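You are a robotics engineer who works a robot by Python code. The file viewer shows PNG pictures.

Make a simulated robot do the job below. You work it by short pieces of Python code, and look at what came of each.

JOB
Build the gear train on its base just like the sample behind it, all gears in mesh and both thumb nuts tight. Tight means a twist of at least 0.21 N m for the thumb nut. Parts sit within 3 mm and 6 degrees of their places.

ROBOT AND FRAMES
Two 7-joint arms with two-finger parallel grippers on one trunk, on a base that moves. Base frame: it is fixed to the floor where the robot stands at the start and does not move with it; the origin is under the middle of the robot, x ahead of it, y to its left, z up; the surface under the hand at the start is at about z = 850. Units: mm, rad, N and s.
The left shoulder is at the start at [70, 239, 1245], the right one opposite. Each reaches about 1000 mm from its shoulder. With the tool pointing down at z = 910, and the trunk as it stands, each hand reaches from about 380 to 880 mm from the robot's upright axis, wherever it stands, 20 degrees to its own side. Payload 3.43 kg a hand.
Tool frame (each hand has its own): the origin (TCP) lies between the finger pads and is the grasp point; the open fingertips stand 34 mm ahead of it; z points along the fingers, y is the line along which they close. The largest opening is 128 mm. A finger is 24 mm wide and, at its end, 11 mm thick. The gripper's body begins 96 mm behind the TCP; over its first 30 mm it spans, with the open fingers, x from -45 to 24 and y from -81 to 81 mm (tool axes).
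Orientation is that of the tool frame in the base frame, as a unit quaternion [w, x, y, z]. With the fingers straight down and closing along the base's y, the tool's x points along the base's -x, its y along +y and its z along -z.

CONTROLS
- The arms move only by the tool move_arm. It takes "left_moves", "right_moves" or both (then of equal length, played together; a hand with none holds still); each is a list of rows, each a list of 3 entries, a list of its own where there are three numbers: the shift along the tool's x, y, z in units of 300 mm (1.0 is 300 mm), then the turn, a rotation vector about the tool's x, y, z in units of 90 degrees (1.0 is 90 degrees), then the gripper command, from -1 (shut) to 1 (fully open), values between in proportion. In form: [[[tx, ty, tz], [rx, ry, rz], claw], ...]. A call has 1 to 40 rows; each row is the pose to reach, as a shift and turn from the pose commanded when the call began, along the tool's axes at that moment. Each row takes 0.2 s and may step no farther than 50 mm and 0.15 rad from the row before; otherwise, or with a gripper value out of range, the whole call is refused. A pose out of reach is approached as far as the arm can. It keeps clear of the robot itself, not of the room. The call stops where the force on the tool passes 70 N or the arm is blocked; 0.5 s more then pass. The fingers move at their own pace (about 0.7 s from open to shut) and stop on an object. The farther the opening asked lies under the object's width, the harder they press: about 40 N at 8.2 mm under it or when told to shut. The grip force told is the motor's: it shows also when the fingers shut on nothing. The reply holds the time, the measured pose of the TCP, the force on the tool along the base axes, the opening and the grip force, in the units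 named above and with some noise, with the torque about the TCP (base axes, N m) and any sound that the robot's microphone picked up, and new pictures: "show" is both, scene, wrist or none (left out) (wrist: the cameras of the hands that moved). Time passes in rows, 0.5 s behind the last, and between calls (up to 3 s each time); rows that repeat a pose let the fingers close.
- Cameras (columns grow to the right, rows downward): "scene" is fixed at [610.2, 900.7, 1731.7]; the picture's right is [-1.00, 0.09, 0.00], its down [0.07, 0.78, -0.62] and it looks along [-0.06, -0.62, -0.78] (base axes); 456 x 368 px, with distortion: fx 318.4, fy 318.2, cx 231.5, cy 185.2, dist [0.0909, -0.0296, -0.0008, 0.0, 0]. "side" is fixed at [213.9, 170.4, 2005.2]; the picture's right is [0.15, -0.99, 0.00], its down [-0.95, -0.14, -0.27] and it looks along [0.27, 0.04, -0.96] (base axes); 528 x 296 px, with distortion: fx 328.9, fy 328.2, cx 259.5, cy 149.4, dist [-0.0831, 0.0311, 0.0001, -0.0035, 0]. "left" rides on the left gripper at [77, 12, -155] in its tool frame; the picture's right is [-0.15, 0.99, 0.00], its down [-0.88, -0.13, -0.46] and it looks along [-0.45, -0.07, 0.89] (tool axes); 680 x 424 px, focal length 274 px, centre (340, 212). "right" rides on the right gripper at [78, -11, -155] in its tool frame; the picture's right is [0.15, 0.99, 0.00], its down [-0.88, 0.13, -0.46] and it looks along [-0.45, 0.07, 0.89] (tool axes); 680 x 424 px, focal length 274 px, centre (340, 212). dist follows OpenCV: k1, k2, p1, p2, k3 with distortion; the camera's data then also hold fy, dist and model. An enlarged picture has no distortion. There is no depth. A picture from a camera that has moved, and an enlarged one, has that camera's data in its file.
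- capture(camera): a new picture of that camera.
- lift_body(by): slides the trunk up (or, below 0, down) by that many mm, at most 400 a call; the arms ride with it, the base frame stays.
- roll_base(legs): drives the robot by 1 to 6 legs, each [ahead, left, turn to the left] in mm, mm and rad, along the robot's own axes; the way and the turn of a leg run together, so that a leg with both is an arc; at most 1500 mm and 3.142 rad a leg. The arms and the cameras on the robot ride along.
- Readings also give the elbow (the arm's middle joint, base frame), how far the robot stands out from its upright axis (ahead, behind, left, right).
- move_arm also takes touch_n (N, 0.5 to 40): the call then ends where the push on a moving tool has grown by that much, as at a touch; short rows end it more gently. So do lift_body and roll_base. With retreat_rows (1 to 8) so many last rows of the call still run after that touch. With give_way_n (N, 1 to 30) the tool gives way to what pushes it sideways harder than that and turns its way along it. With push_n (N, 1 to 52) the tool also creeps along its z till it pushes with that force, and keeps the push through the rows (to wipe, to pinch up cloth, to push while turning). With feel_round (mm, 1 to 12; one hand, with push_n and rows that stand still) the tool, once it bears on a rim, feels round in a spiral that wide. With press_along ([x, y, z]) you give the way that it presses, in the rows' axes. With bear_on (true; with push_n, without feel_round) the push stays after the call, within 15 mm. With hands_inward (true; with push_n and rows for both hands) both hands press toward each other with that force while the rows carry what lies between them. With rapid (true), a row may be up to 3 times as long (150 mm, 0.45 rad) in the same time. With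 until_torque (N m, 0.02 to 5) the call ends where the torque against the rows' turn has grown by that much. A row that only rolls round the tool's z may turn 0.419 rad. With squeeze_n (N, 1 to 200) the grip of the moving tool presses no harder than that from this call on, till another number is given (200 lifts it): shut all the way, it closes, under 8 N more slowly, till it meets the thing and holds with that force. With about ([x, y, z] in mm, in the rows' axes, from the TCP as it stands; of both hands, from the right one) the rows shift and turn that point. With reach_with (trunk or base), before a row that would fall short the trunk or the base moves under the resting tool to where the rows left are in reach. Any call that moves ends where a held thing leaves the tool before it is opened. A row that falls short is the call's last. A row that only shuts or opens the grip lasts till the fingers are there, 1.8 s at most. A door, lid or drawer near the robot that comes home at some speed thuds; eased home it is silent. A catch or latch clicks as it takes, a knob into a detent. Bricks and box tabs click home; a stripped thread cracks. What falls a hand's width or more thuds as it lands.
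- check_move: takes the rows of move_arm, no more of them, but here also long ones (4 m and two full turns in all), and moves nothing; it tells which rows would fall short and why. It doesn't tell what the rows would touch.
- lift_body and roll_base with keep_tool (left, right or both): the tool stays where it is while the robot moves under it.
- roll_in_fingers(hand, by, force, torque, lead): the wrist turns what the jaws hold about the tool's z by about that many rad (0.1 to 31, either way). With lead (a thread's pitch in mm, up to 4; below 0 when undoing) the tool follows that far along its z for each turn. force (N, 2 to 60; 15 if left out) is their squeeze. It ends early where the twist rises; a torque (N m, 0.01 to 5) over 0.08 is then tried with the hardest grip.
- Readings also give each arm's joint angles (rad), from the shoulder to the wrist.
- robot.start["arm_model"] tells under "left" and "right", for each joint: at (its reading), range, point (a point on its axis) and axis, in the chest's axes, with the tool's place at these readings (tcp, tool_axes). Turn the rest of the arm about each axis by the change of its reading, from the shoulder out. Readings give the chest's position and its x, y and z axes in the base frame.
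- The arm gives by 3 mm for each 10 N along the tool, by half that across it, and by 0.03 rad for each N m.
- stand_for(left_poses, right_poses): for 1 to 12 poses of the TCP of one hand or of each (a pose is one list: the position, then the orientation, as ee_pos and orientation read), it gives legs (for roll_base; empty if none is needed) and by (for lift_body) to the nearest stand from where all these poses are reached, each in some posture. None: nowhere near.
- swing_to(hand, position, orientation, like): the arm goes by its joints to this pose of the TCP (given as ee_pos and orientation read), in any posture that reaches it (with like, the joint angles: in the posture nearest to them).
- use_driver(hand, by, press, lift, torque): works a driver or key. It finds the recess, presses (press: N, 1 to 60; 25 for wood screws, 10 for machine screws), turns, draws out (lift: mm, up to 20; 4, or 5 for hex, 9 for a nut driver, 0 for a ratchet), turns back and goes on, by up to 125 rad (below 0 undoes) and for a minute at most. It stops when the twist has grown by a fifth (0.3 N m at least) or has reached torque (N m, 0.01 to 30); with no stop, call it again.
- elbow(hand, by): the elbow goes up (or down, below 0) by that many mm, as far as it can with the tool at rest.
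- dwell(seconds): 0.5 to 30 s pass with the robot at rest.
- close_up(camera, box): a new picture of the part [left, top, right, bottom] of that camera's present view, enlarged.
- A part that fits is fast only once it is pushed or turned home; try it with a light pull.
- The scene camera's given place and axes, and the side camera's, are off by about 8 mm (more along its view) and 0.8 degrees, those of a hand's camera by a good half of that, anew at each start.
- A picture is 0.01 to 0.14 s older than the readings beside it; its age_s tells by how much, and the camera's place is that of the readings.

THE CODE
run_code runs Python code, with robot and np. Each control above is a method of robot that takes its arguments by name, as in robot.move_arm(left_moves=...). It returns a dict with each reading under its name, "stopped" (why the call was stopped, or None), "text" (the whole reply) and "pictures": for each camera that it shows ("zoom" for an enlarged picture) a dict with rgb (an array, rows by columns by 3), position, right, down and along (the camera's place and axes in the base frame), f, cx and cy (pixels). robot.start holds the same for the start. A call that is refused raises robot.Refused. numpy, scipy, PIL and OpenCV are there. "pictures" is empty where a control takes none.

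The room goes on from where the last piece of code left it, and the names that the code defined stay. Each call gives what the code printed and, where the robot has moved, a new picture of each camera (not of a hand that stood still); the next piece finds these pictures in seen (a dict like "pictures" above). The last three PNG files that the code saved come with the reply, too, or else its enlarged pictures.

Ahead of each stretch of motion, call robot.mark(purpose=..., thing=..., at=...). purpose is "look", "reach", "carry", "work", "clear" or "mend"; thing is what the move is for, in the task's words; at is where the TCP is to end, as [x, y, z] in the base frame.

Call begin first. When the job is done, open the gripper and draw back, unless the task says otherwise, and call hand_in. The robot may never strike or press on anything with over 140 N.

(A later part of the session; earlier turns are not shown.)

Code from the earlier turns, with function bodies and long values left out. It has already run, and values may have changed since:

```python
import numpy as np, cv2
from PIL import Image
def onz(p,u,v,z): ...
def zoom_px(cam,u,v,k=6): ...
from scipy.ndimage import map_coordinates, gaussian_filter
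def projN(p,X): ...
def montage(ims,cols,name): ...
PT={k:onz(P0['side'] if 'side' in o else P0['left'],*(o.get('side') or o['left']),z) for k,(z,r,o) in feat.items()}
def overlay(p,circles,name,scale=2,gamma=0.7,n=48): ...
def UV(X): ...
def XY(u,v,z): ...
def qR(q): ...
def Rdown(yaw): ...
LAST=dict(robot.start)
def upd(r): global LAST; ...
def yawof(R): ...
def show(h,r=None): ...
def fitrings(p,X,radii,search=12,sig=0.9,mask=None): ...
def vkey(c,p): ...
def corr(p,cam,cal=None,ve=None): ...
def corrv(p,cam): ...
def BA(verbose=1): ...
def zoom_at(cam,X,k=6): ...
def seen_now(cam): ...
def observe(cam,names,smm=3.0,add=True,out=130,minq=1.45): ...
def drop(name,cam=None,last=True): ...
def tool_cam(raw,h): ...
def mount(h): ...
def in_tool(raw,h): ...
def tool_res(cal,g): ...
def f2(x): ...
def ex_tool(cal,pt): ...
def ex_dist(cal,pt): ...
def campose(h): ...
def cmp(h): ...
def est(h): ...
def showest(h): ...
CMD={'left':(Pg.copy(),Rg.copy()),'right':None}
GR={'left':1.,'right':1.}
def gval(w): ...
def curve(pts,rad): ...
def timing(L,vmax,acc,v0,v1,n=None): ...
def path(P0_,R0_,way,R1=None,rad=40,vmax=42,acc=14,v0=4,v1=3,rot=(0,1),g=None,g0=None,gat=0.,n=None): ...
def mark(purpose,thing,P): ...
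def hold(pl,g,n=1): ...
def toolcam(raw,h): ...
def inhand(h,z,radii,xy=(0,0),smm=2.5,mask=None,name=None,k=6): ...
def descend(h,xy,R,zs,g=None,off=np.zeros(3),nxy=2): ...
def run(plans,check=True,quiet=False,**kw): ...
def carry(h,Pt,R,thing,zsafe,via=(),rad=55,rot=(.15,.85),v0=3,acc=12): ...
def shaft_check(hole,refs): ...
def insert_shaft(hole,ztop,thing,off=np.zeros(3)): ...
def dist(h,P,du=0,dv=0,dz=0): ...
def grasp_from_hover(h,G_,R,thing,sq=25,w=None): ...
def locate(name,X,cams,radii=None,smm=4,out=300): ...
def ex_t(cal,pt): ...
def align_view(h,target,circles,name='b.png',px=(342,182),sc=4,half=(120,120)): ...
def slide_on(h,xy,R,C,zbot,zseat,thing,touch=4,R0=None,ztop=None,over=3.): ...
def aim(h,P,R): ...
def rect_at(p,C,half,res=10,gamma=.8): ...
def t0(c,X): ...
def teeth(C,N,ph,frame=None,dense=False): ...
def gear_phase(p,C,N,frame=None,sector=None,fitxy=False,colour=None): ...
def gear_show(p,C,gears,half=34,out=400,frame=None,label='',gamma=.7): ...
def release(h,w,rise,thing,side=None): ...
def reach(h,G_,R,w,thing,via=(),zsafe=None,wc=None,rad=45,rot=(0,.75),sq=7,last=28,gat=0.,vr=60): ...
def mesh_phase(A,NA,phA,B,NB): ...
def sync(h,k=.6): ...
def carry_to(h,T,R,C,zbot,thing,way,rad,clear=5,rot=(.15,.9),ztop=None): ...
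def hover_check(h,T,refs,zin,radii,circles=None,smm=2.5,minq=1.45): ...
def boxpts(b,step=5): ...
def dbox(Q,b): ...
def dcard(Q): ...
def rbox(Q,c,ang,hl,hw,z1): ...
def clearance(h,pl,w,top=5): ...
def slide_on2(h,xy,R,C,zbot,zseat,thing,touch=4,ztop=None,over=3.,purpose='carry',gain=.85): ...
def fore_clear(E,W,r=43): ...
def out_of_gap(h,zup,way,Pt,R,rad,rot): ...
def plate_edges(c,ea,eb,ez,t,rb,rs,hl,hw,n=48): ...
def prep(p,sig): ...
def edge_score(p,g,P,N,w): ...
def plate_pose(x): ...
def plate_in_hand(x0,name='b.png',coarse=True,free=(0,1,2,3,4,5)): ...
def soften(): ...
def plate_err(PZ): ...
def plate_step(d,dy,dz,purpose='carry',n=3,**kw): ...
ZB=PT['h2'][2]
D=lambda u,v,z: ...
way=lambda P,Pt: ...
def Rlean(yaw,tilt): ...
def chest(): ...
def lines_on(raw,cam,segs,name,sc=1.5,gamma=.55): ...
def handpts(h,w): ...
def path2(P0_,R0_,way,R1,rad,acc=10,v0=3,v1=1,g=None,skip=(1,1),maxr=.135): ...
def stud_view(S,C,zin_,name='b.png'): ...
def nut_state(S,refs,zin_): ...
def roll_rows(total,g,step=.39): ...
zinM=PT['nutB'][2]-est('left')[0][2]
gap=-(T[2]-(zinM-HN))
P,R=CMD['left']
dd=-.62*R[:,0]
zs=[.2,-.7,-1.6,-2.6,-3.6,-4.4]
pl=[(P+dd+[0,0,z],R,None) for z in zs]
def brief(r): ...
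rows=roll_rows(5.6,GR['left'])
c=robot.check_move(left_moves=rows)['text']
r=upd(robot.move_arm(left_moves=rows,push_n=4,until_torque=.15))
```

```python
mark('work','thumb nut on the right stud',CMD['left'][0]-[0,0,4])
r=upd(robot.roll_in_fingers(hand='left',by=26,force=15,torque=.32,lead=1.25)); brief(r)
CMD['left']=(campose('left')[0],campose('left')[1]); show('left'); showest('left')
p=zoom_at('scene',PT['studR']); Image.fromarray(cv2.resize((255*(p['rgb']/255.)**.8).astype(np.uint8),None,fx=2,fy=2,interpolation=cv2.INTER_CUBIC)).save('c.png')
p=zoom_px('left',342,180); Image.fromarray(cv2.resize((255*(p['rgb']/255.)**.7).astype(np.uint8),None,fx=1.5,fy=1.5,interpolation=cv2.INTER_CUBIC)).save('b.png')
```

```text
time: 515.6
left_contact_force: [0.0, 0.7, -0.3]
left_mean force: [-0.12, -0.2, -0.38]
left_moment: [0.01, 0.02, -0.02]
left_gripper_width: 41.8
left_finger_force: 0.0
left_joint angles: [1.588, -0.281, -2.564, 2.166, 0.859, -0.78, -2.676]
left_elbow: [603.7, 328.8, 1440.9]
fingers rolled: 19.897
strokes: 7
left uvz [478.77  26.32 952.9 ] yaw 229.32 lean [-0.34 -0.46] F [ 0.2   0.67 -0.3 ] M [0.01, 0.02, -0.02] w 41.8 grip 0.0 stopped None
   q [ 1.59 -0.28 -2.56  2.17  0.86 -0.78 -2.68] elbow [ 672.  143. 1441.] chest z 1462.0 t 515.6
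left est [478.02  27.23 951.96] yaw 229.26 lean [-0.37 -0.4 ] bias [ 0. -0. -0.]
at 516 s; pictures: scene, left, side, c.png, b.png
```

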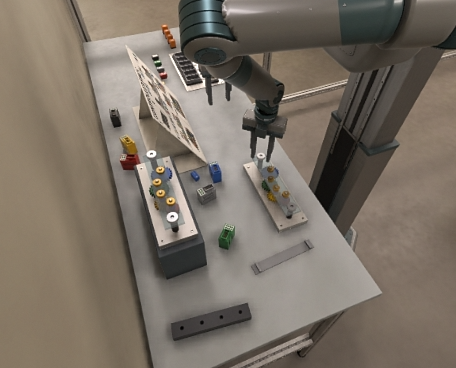

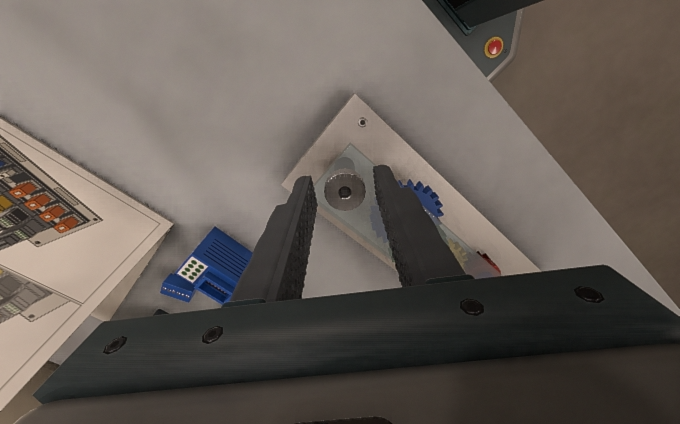

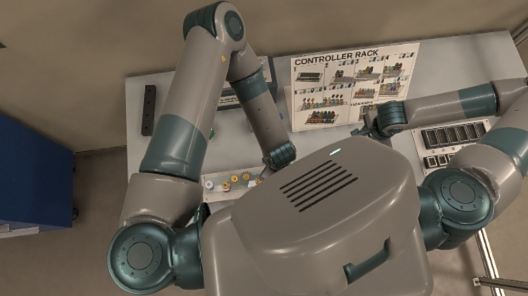

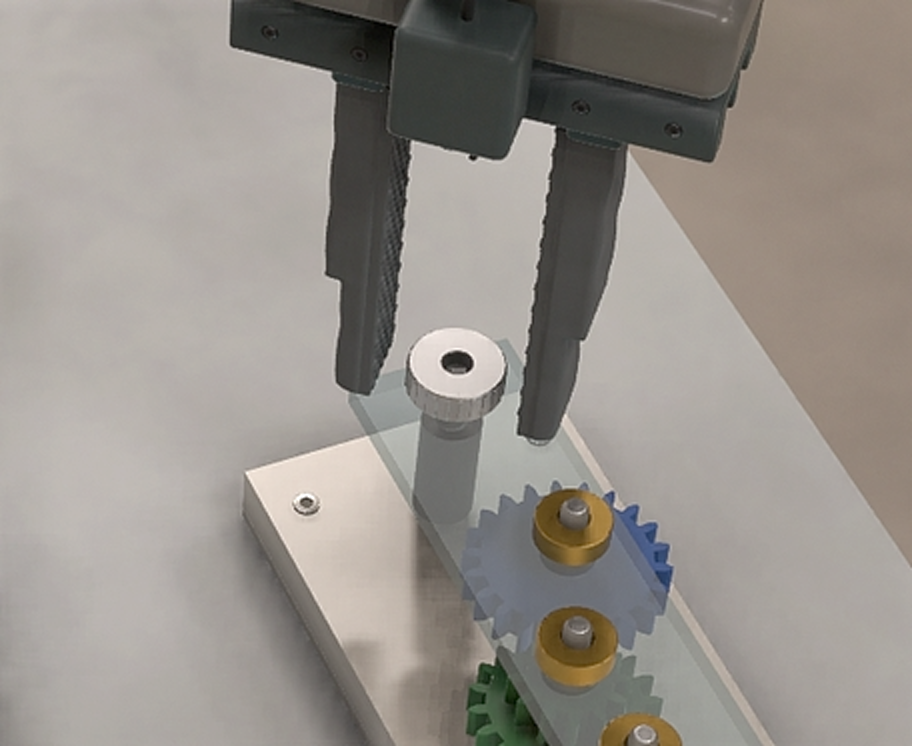

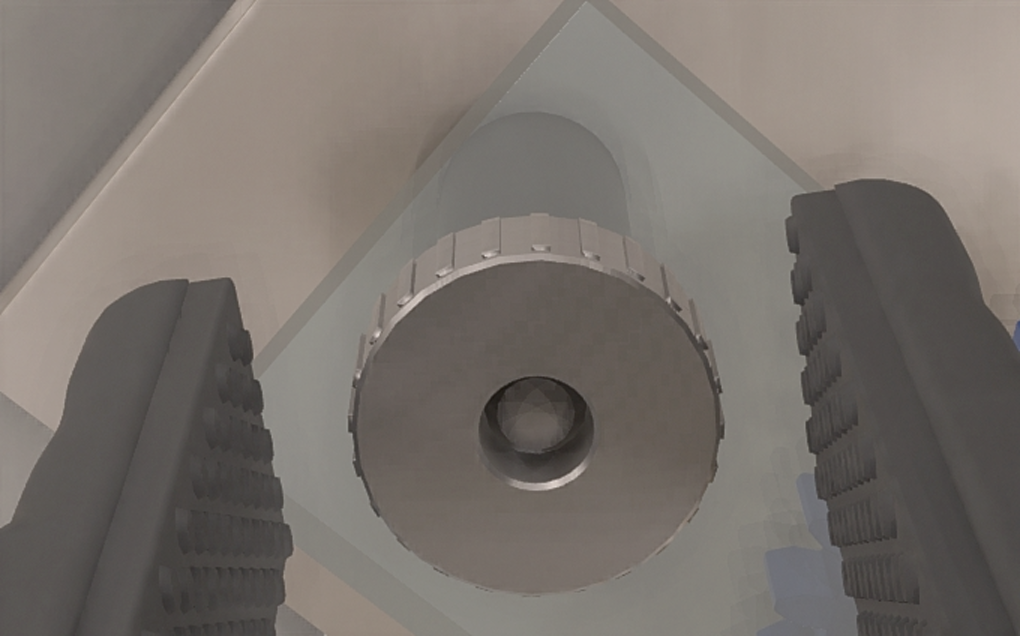

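```python
mark('work','thumb nut on the right stud',CMD['left'][0])
r=upd(robot.roll_in_fingers(hand='left',by=7,force=15,torque=.32,lead=1.25)); brief(r)
CMD['left']=(campose('left')[0],campose('left')[1]); show('left'); showest('left')
p=zoom_at('scene',PT['studR']); Image.fromarray(cv2.resize((255*(p['rgb']/255.)**.8).astype(np.uint8),None,fx=2,fy=2,interpolation=cv2.INTER_CUBIC)).save('c.png')
p=zoom_px('left',342,180); Image.fromarray(cv2.resize((255*(p['rgb']/255.)**.7).astype(np.uint8),None,fx=1.5,fy=1.5,interpolation=cv2.INTER_CUBIC)).save('b.png')
```

```text
time: 555.6
left_contact_force: [-0.1, -0.1, -0.7]
left_mean force: [-0.04, 0.07, 0.09]
left_moment: [-0.01, 0.02, 0.04]
left_gripper_width: 42.2
left_finger_force: 0.1
left_joint angles: [1.196, 0.119, -2.121, 2.182, 0.902, -1.342, -0.749]
left_elbow: [543.5, 474.5, 1289.9]
fingers rolled: 6.999
strokes: 4
left uvz [479.52  27.76 958.1 ] yaw 8.00 lean [-0.16 -0.56] F [-0.12 -0.07 -0.7 ] M [-0.01, 0.02, 0.04] w 42.2 grip 0.1 stopped None
   q [ 1.2   0.12 -2.12  2.18  0.9  -1.34 -0.75] elbow [ 656.  299. 1290.] chest z 1462.7 t 555.6
left est [479.01  27.76 958.04] yaw 8.02 lean [-0.03 -0.57] bias [-0.  0. -0.]
at 556 s; pictures: scene, right, left, side, c.png, b.png
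```

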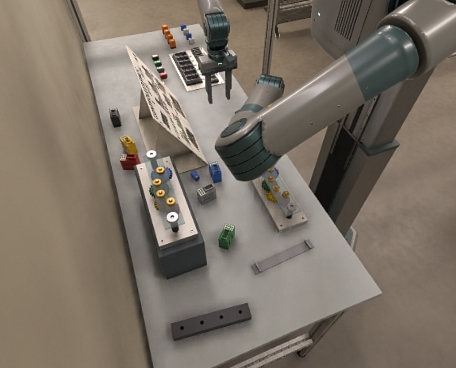

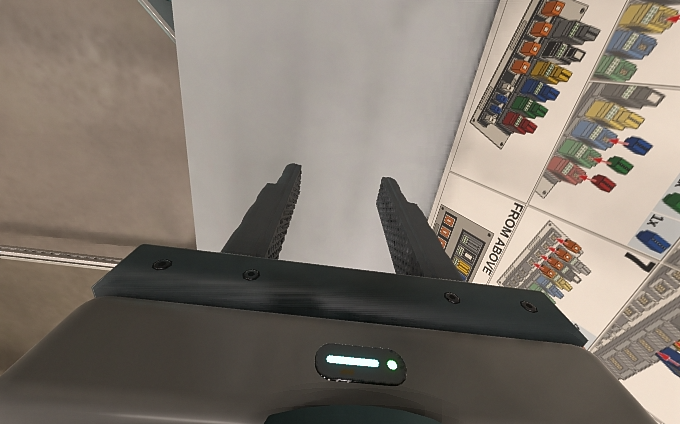

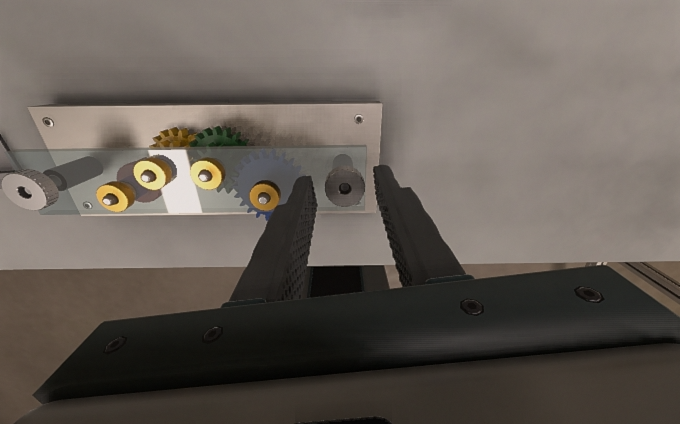

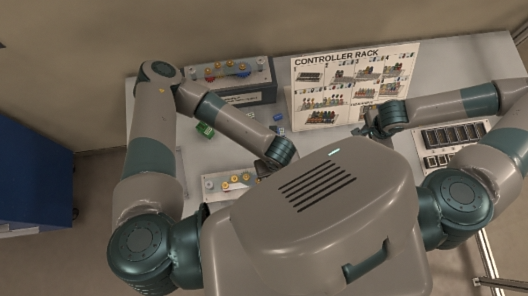

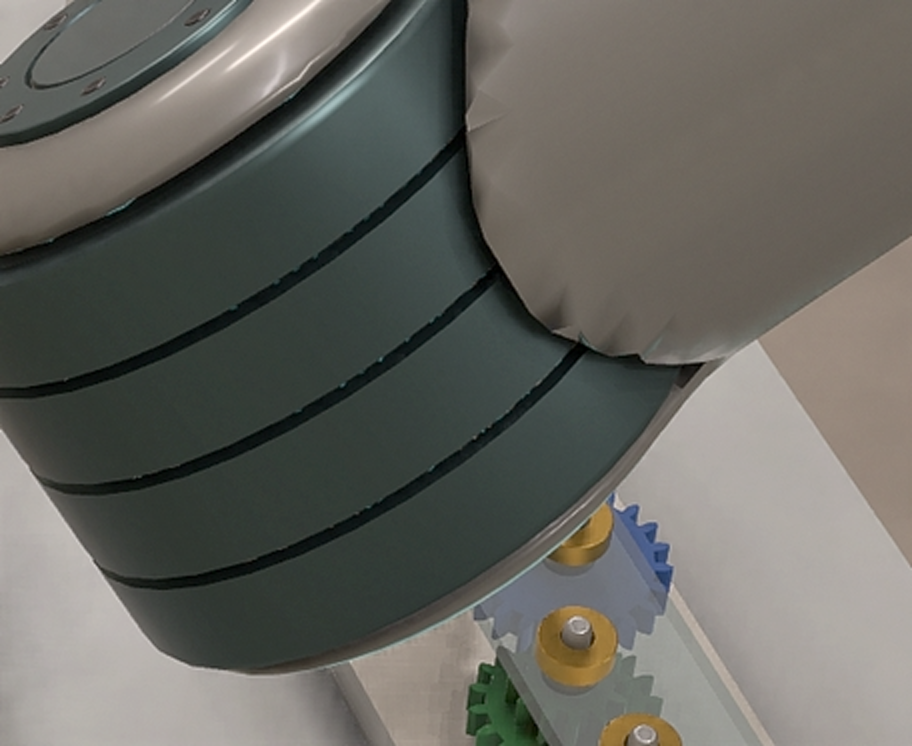

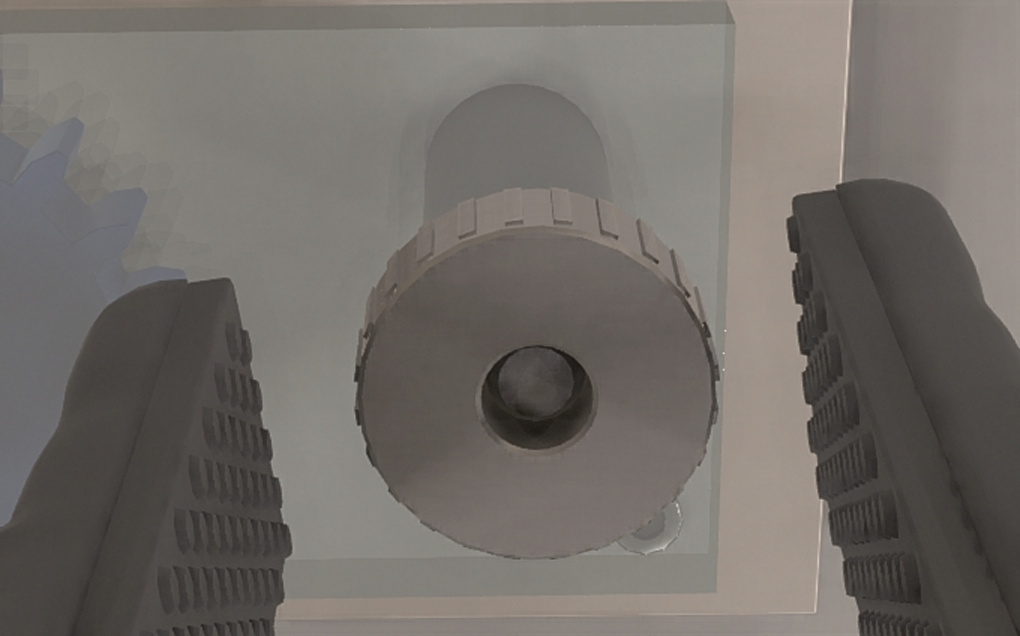

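```python
print(r['text'])
show('right')
IM=observe('left',['scrA','scrB','scrC','scrD','t1','t2','t3'],smm=2.5,out=180); soften(); BA(0); showest('left'); montage(IM,7,'a.png')
from scipy.optimize import least_squares
def edge_pts(p,C,r,n=72,w=.7):
    im=p['rgb'].astype(np.float32).mean(-1); im=gaussian_filter(im,.8); a=np.linspace(0,2*np.pi,n,endpoint=False); out=[]
    for t in a:
        rr=np.linspace(r-w,r+w,41); X=C+np.stack([rr*np.cos(t),rr*np.sin(t),0*rr],1); q=projN(p,X)
        v=map_coordinates(im,[q[:,1]-.5,q[:,0]-.5],order=1); g=np.abs(np.gradient(v)); i=g.argmax(); out.append((*q[i],g[i]))
    return np.array(out)
for nm,S in [('R','studR'),('L','studL')]:
    X=np.r_[PT[S][:2],ZB+60]; raw=zoom_at('left',X); p=corrv(raw,'left')
    for z in [ZB+58,ZB+59,ZB+60,ZB+61]:
        px,s,s0=fitrings(p,np.r_[X[:2],z],[13.8,4.6],search=12); print(nm,round(z-ZB,1),UV(onz(p,*px,z)-PT[S])[:2],round(s/s0,2))
    overlay(p,[(X,13.8,(0,255,255)),(X,4.6,(0,255,255)),(PT[S],3,(255,0,0)),(X-[0,0,15],8,(255,255,0))],'b.png' if nm=='R' else 'c.png',1.6)
```

```text
time: 555.6
left_ee_pos: [451.6, 163.6, 958.1]
left_orientation: [0.005, 0.977, 0.213, -0.001]
left_contact_force: [-0.1, -0.1, -0.7]
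left_mean force: [-0.04, 0.07, 0.09]
left_moment: [-0.01, 0.02, 0.04]
left_gripper_width: 42.2
left_finger_force: 0.1
left_joint angles: [1.196, 0.119, -2.121, 2.182, 0.902, -1.342, -0.749]
left_elbow: [543.5, 474.5, 1289.9]
right_ee_pos: [576.3, -110.8, 993.2]
right_orientation: [-0.002, 0.6, 0.8, 0.0]
right_contact_force: [0.3, 0.0, 0.0]
right_mean force: [-0.05, 0.16, -0.07]
right_moment: [-0.02, -0.02, -0.01]
right_gripper_width: 60.5
right_finger_force: 0.1
right_joint angles: [1.246, 1.101, -2.082, 2.393, -2.302, 1.18, -0.089]
right_elbow: [608.4, -413.8, 1378.4]
trunk travel left (down, up): [-942.0, -2.0]
robot x, y, heading: [176.7, 93.1, 0.284]
stands out: [553.0, 299.0, 346.0, 687.0]
chest position: [181.2, 93.7, 1462.7]
chest axes: [[0.9596, 0.2813, -0.0031], [-0.2813, 0.9596, 0.0016], [0.0034, -0.0006, 1.0]]
fingers rolled: 6.999
strokes: 4
right uvz [ 520.63 -270.82  993.2 ] yaw 89.66 lean [-0.14  0.18] F [ 0.29 -0.09  0.  ] M [-0.02, -0.02, -0.01] w 60.5 grip 0.1 stopped None
   q [ 1.25  1.1  -2.08  2.39 -2.3   1.18 -0.09] elbow [ 465. -570. 1378.] chest z 1462.7 t 555.6
left est [478.52  28.35 957.9 ] yaw 8.01 lean [-0.08 -0.5 ] bias [-0.49  0.59 -0.14]
R 58.0 [-0.83 -0.18] 1.86
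R 59.0 [-0.39 -0.18] 1.82
R 60.0 [ 0.08 -0.08] 1.85
R 61.0 [ 0.62 -0.13] 1.9
L 58.0 [-0.71  1.58] 2.5
L 59.0 [-0.33  0.3 ] 2.25
L 60.0 [ 0.06 -0.92] 2.25
L 61.0 [ 0.5  -2.08] 2.46
at 556 s; pictures: a.png, b.png, c.png
```

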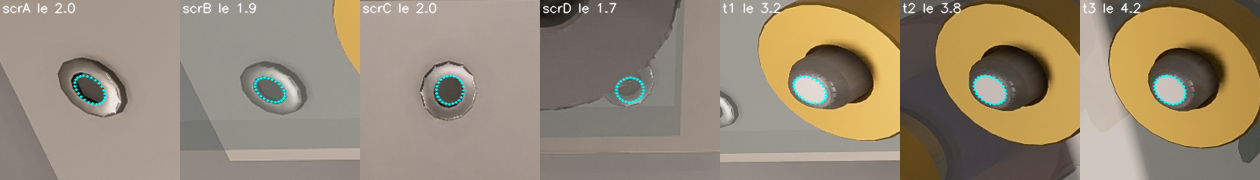

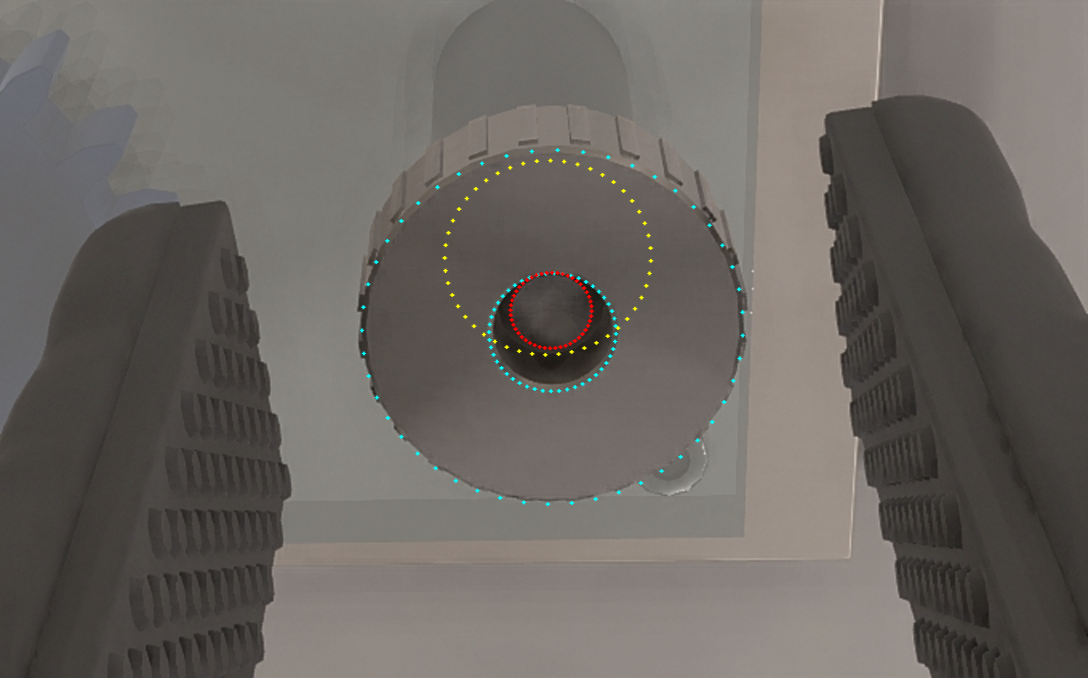

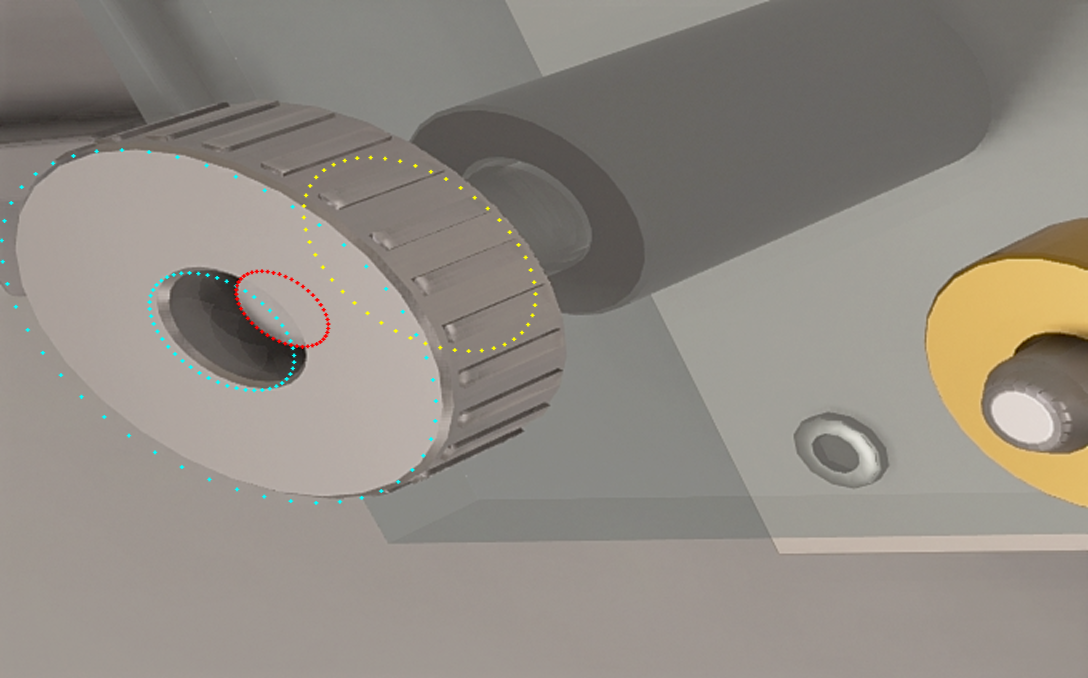

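```python
drop('scrD','left'); BA(0); showest('left')
GR['left']=gval(42); CMD['left']=est('left')
P,R=CMD['left']; P2=P+D(.2,-.3,-4.2)
mark('work','thumb nut on the right stud',P2)
r=run({'left':[((P+P2)/2,R,gval(38)),(P2,R,gval(33)),(P2,R,gval(21)),(P2,R,gval(21)),(P2,R,gval(21))]},squeeze_n=30)
raw0=zoom_px('left',342,180)
rows=[[[0,0,0],[0,0,float(.013*(i+1)/(np.pi/2))],GR['left']] for i in range(40)]
y0=yawof(qR(LAST['left_orientation']))
r=upd(robot.move_arm(left_moves=rows,until_torque=.3)); brief(r)
CMD['left']=campose('left'); show('left'); print('turned',y0-yawof(qR(LAST['left_orientation'])))
raw1=zoom_px('left',342,180)
montage([(255*(p['rgb'][60:380,180:520]/255.)**.7).astype(np.uint8) for p in(raw0,raw1)],2,'a.png')
im=Image.open('a.png'); im.resize((im.width*2,im.height*2),Image.BICUBIC).save('a.png')
```

```text
left est [478.53  28.36 958.25] yaw 8.01 lean [-0.11 -0.56] bias [-0.48  0.6   0.21]
left uvz [478.93  27.21 953.8 ] yaw 7.88 lean [-0.27 -0.55] F [-0.8  -2.68 -0.5 ] M [0.06, -0.01, -0.02] w 27.2 grip 23.9 stopped None
   q [ 1.19  0.12 -2.12  2.17  0.9  -1.33 -0.76] elbow [ 658.  300. 1288.] chest z 1462.7 t 557.3
left est [478.72  28.14 953.88] yaw 8.01 lean [-0.27 -0.52] bias [-0.01  0.08 -0.17]
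5 rows []
time: 565.4
left_contact_force: [-1.8, -1.9, -0.7]
left_moment: [0.03, -0.04, 0.01]
left_gripper_width: 26.4
left_finger_force: 21.9
left_joint angles: [1.255, 0.079, -2.192, 2.168, 0.913, -1.255, -1.037]
left_elbow: [561.0, 465.3, 1311.1]
left joints allow a turn about the tool's z of: [2.269, -4.887]
stopped in row 29 (left hand): the torque grew by the amount asked; the commanded pose is now the measured one
left uvz [479.19  27.03 953.9 ] yaw 348.67 lean [-0.42 -0.72] F [-2.27 -1.31 -0.7 ] M [0.03, -0.04, 0.01] w 26.4 grip 21.9 stopped stopped in row 29 (left hand): the torque grew by the amount asked; the commanded pose is now the measured one
   q [ 1.25  0.08 -2.19  2.17  0.91 -1.25 -1.04] elbow [ 671.  286. 1311.] chest z 1462.7 t 565.4
turned -340.78675286088327
at 565 s; pictures: scene, left, side, a.png
```

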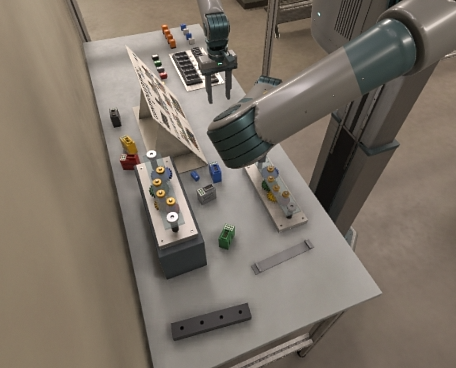

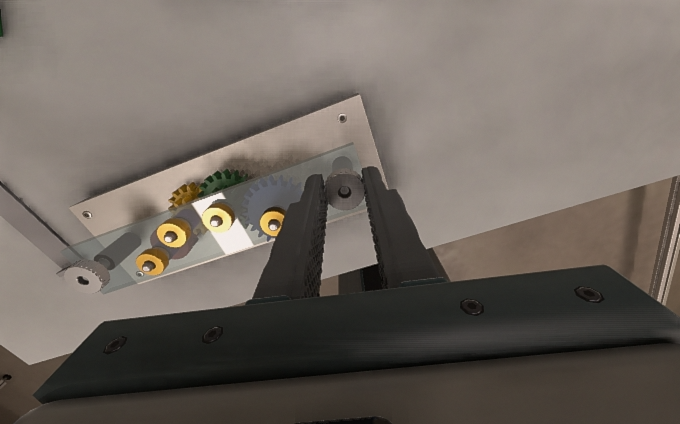

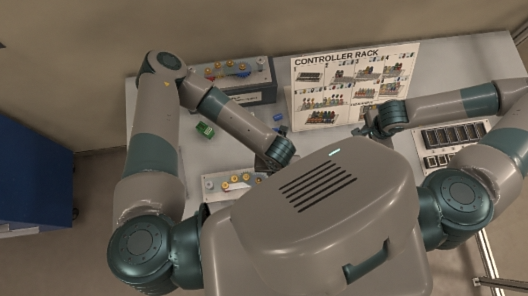

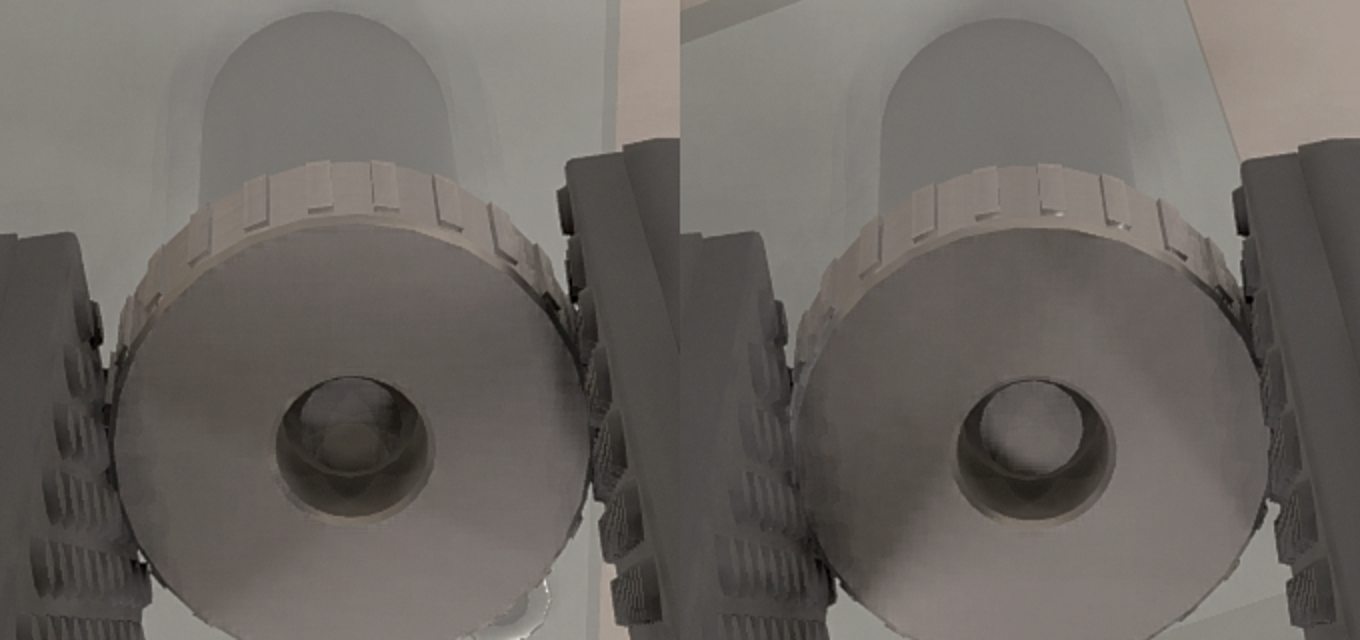

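```python
CMD['left']=(np.r_[(np.array(LAST['left_ee_pos'])+campose('left')[0])/2],campose('left')[1])
P,R=CMD['left']
parkL=XY(545,400,1010)
pl=[(P,R,gval(38)),(P,R,gval(48))]+path(P,R,[P+[0,0,52],XY(545,200,1010),parkL],Rdown(0),rad=[22,80],acc=10,v0=3,v1=4,g=gval(70),g0=gval(48),gat=.2,rot=(.15,.9))
print(len(pl),clearance('left',pl,70,3))
mark('clear','thumb nut on the right stud',parkL); r=run({'left':pl})
def big(cam,X,k,name,sc=2,g=.8):
    p=zoom_at(cam,X,k=k); Image.fromarray(cv2.resize((255*(p['rgb']/255.)**g).astype(np.uint8),None,fx=sc,fy=sc,interpolation=cv2.INTER_CUBIC)).save(name); return p
big('scene',XY(479,145,900),5,'a.png'); big('scene',XY(829,150,1040),4,'b.png'); big('left',XY(479,170,900),3.5,'c.png',1.8,.7)
```

```text
16 [(('fing', 'blumod'), 117.6, 0), (('fing', 'grnmod'), 119.7, 10), (('fing', 'grymod'), 134.5, 8)]
left uvz [ 543.22  401.75 1010.6 ] yaw 359.95 lean [0.13 0.1 ] F [ 0.09 -0.76  1.1 ] M [0.01, -0.04, 0.01] w 70.6 grip 0.1 stopped None
   q [ 1.38  1.24 -2.13  2.34  0.96 -1.12 -1.88] elbow [ 428.  672. 1410.] chest z 1460.1 t 570.0
left est [ 544.56  402.97 1011.28] yaw 359.84 lean [0.02 0.01] bias [-0.44  2.97  1.28]
16 rows []
at 570 s; pictures: scene, left, side, a.png, b.png, c.png
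```

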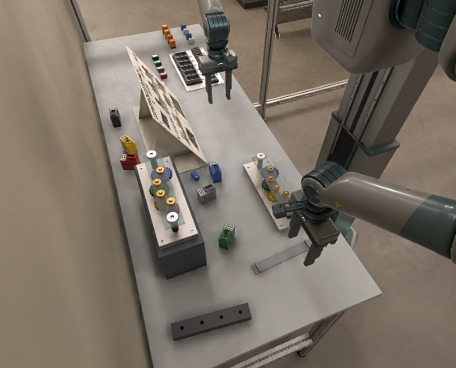

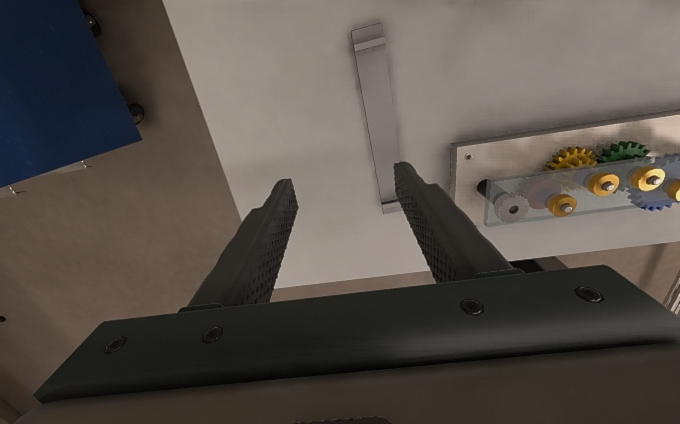

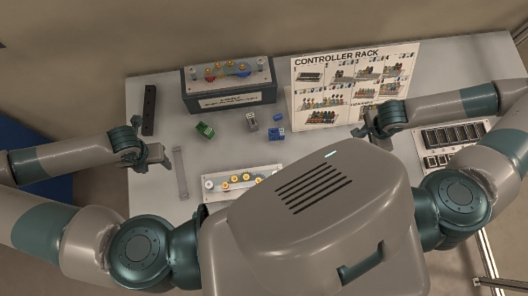

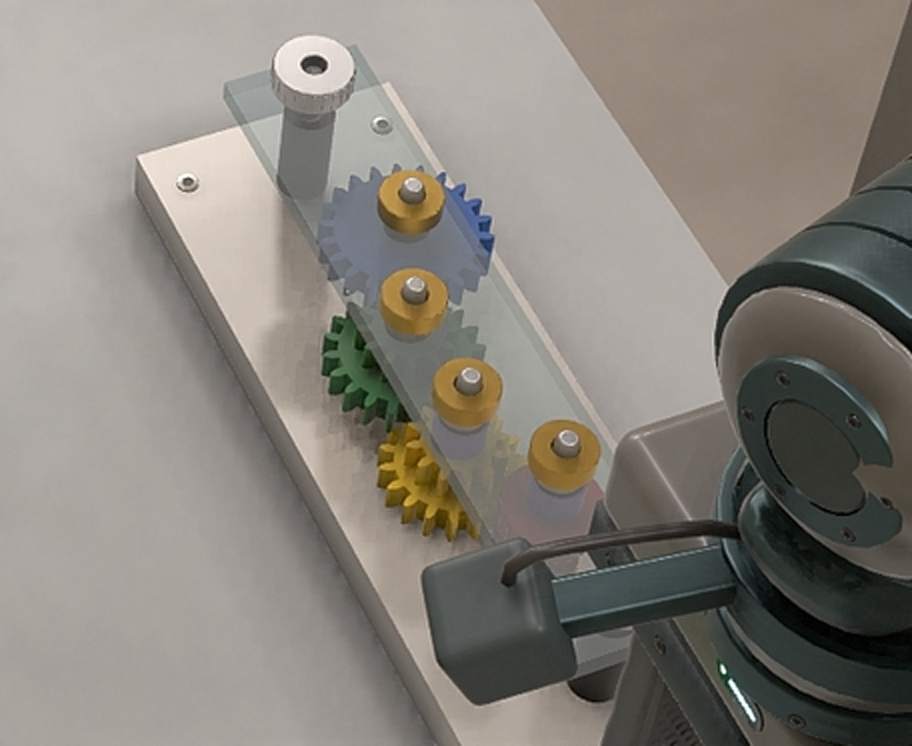

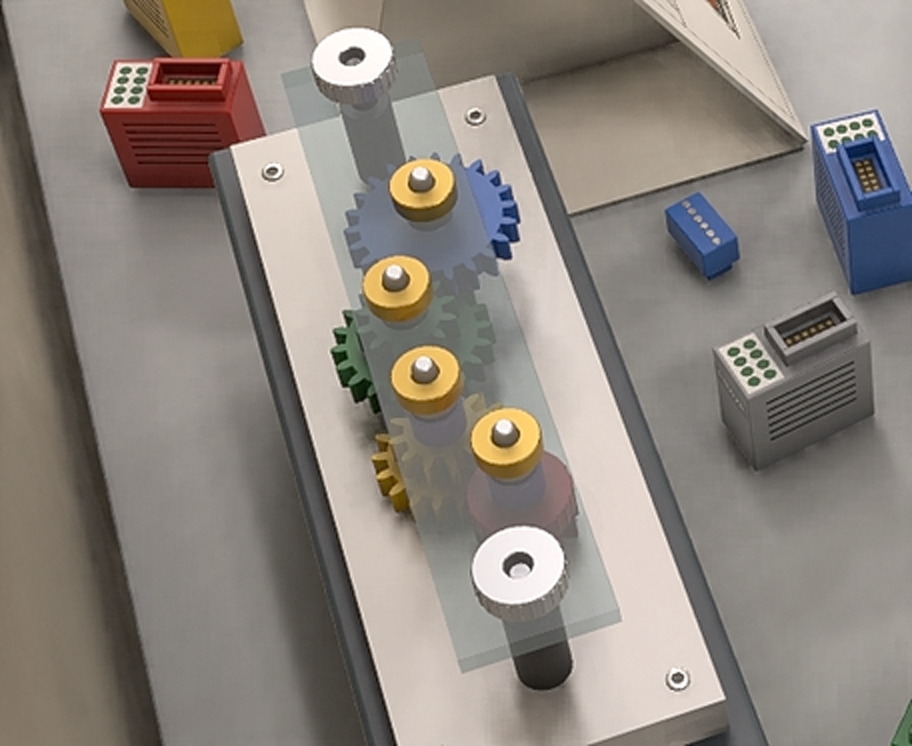

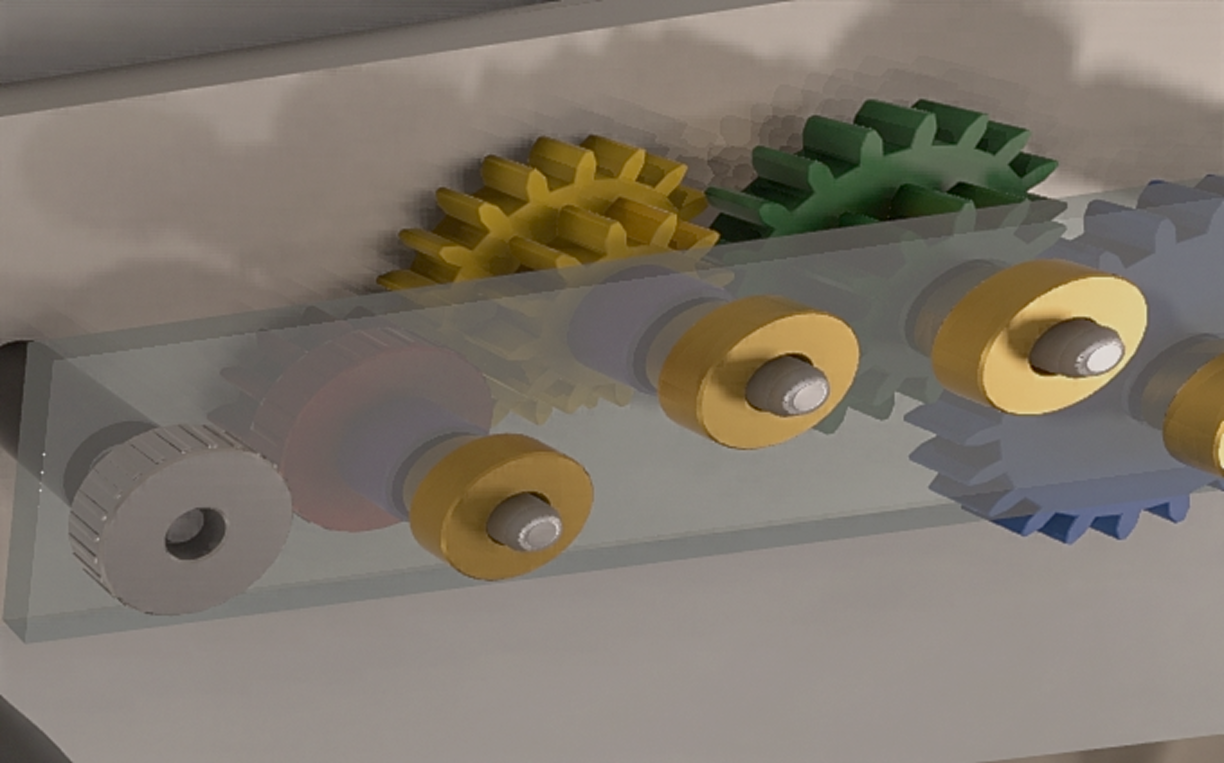

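```python
IM=observe('left',['scrA','t1','t2','t3'],smm=3,out=160); soften(); BA(0)
zs=PT['sB1'][2]-53
for nm,k,z,rr,cams in [('bush1','h1',53,[10.8],['scene','left','side']),('bush2','h2',53,[10.8],['scene','left','side']),('bush3','h3',53,[10.8],['scene','left','side']),('bush4','h4',53,[10.8],['scene','side']),('nutL','studL',59.6,[13.8,4.6],['left','side']),('nutR','studR',59.6,[13.8,4.6],['scene'])]:
    X=np.r_[PT[k][:2],ZB+z]; print(nm,'place',UV(X)); Cs,ims=locate(nm,X,cams,radii=rr,smm=3,out=160); IM+=ims
montage(IM,8,'a.png')
a=robot.start['pictures']['scene']['rgb']; b=seen_now('scene')['rgb']
Image.fromarray(cv2.resize(np.hstack([a[:,60:400],b[:,60:400]]),None,fx=2.4,fy=2.4,interpolation=cv2.INTER_CUBIC)).save('b.png')
a=robot.start['pictures']['side']['rgb']; b=seen_now('side')['rgb']
Image.fromarray(cv2.resize(np.vstack([a[20:230],b[20:230]]),None,fx=2.4,fy=2.4,interpolation=cv2.INTER_CUBIC)).save('c.png')
```

```text
bush1 place [470.08 198.24 922.49]
   bush1 scene [470.68 198.37 922.49] q 1.7
   bush1 left [470.77 198.83 922.49] q 2.5
   bush1 side [470.29 197.88 922.49] q 1.6
  tri [470.35 198.01 921.73] [0.09, 0.18, 0.11]
bush2 place [487.7  165.15 922.49]
   bush2 scene [488.04 165.39 922.49] q 1.7
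   bush2 left [487.87 165.91 922.49] q 3.1
   bush2 side [487.89 164.79 922.49] q 2.0
  tri [487.76 165.01 921.85] [0.03, 0.35, 0.33]
bush3 place [487.69 125.17 922.49]
   bush3 scene [487.76 125.75 922.49] q 1.7
   bush3 left [487.48 126.84 922.49] q 3.1
   bush3 side [487.42 125.42 922.49] q 2.2
  tri [487.34 125.51 921.73] [0.27, 0.49, 0.25]
bush4 place [469.73  86.67 922.49]
   bush4 scene [470.2   87.17 922.49] q 1.6
   bush4 side [469.78  86.38 922.49] q 1.7
  tri [469.87  86.44 921.63] [0.11, 0.11]
nutL place [478.98 250.47 929.09]
   nutL left [479.1  250.96 929.09] q 2.1
   nutL side [478.99 250.27 929.09] q 2.1
  tri [478.94 250.49 928.6 ] [0.21, 0.21]
nutR place [478.79  27.36 929.09]
   nutR scene [478.89  27.57 929.09] q 2.4
at 570 s; pictures: a.png, b.png, c.png
```

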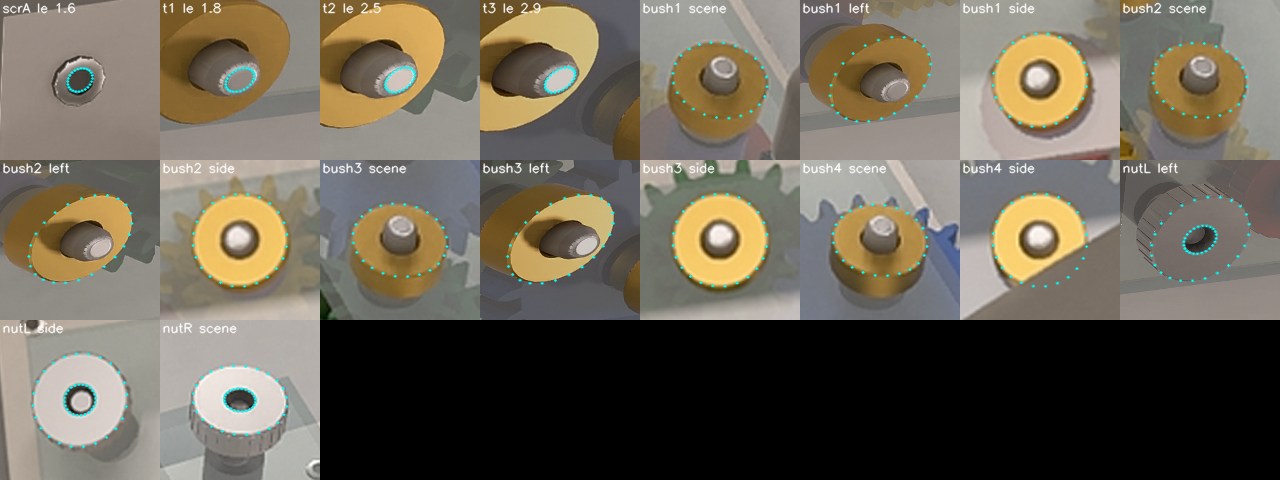

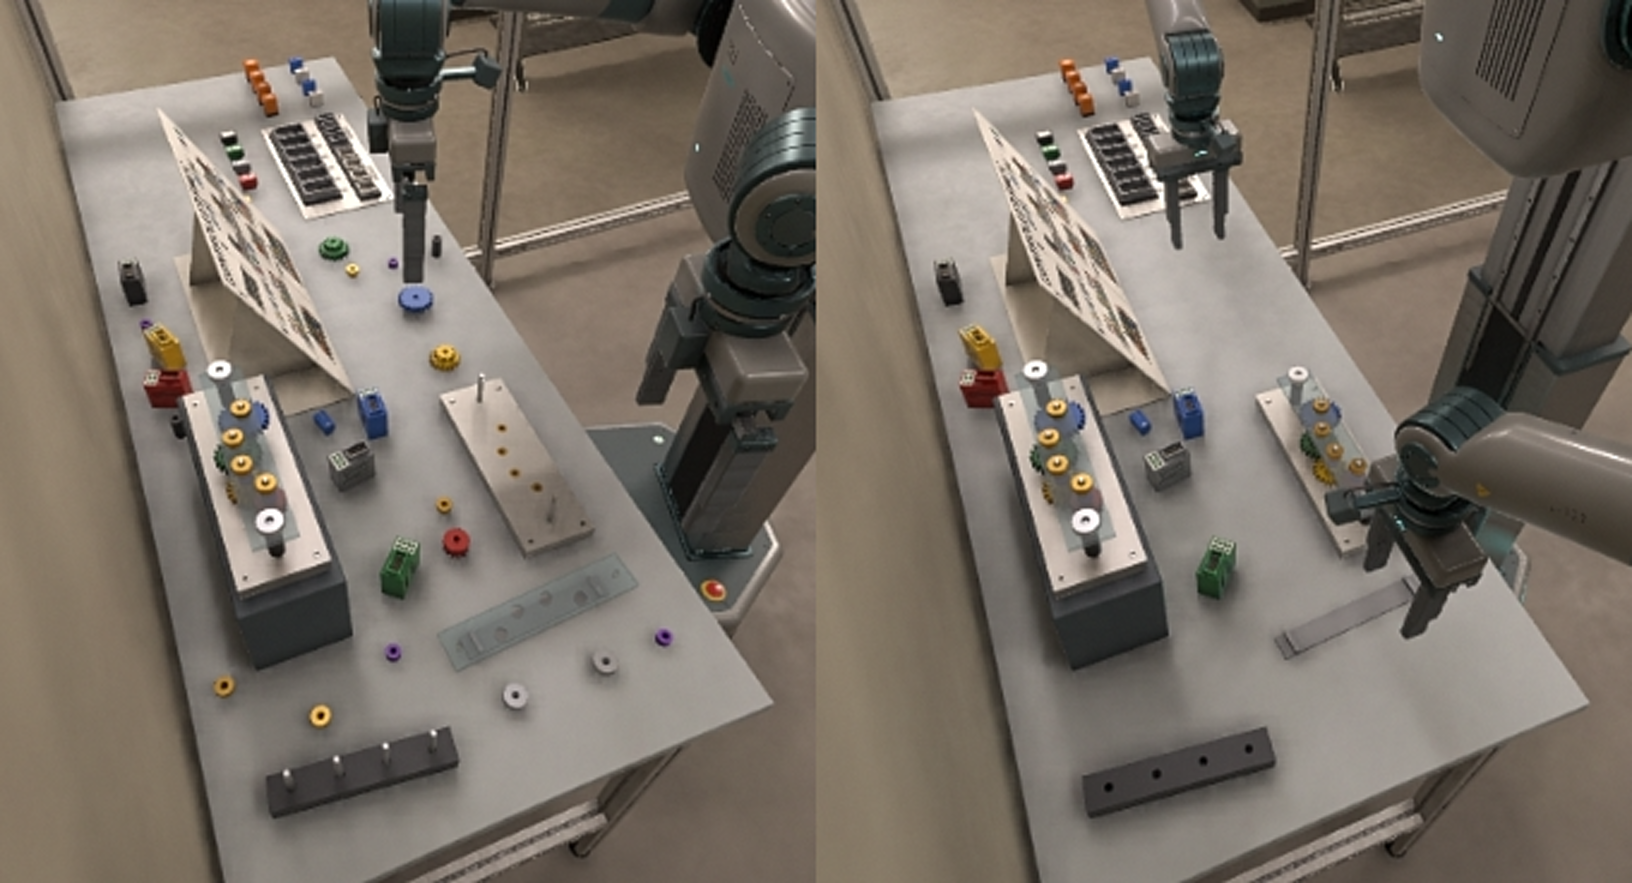

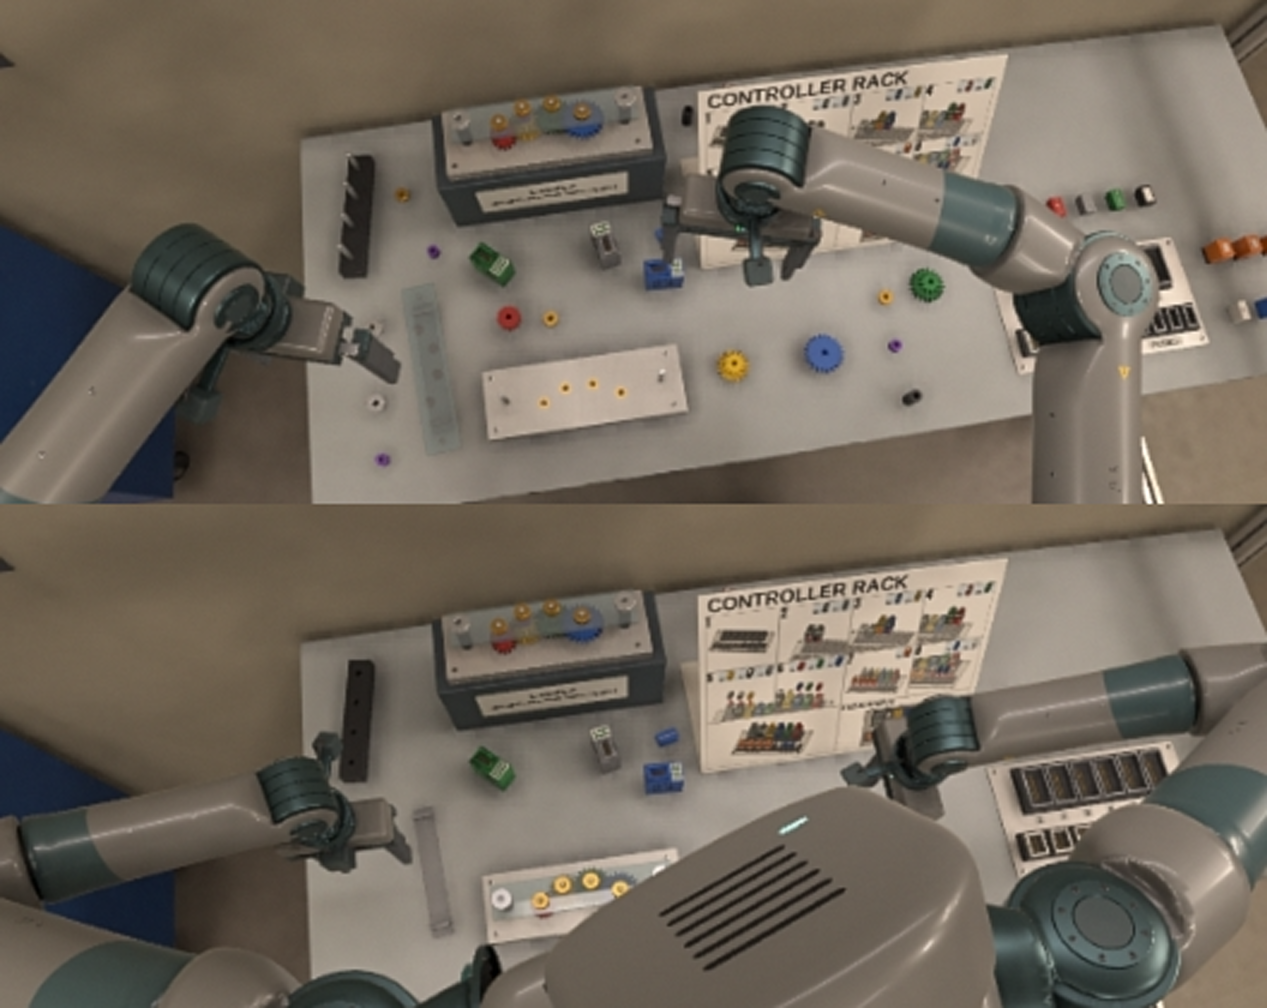

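Request:
hand_in()

```text
Handed in.
```

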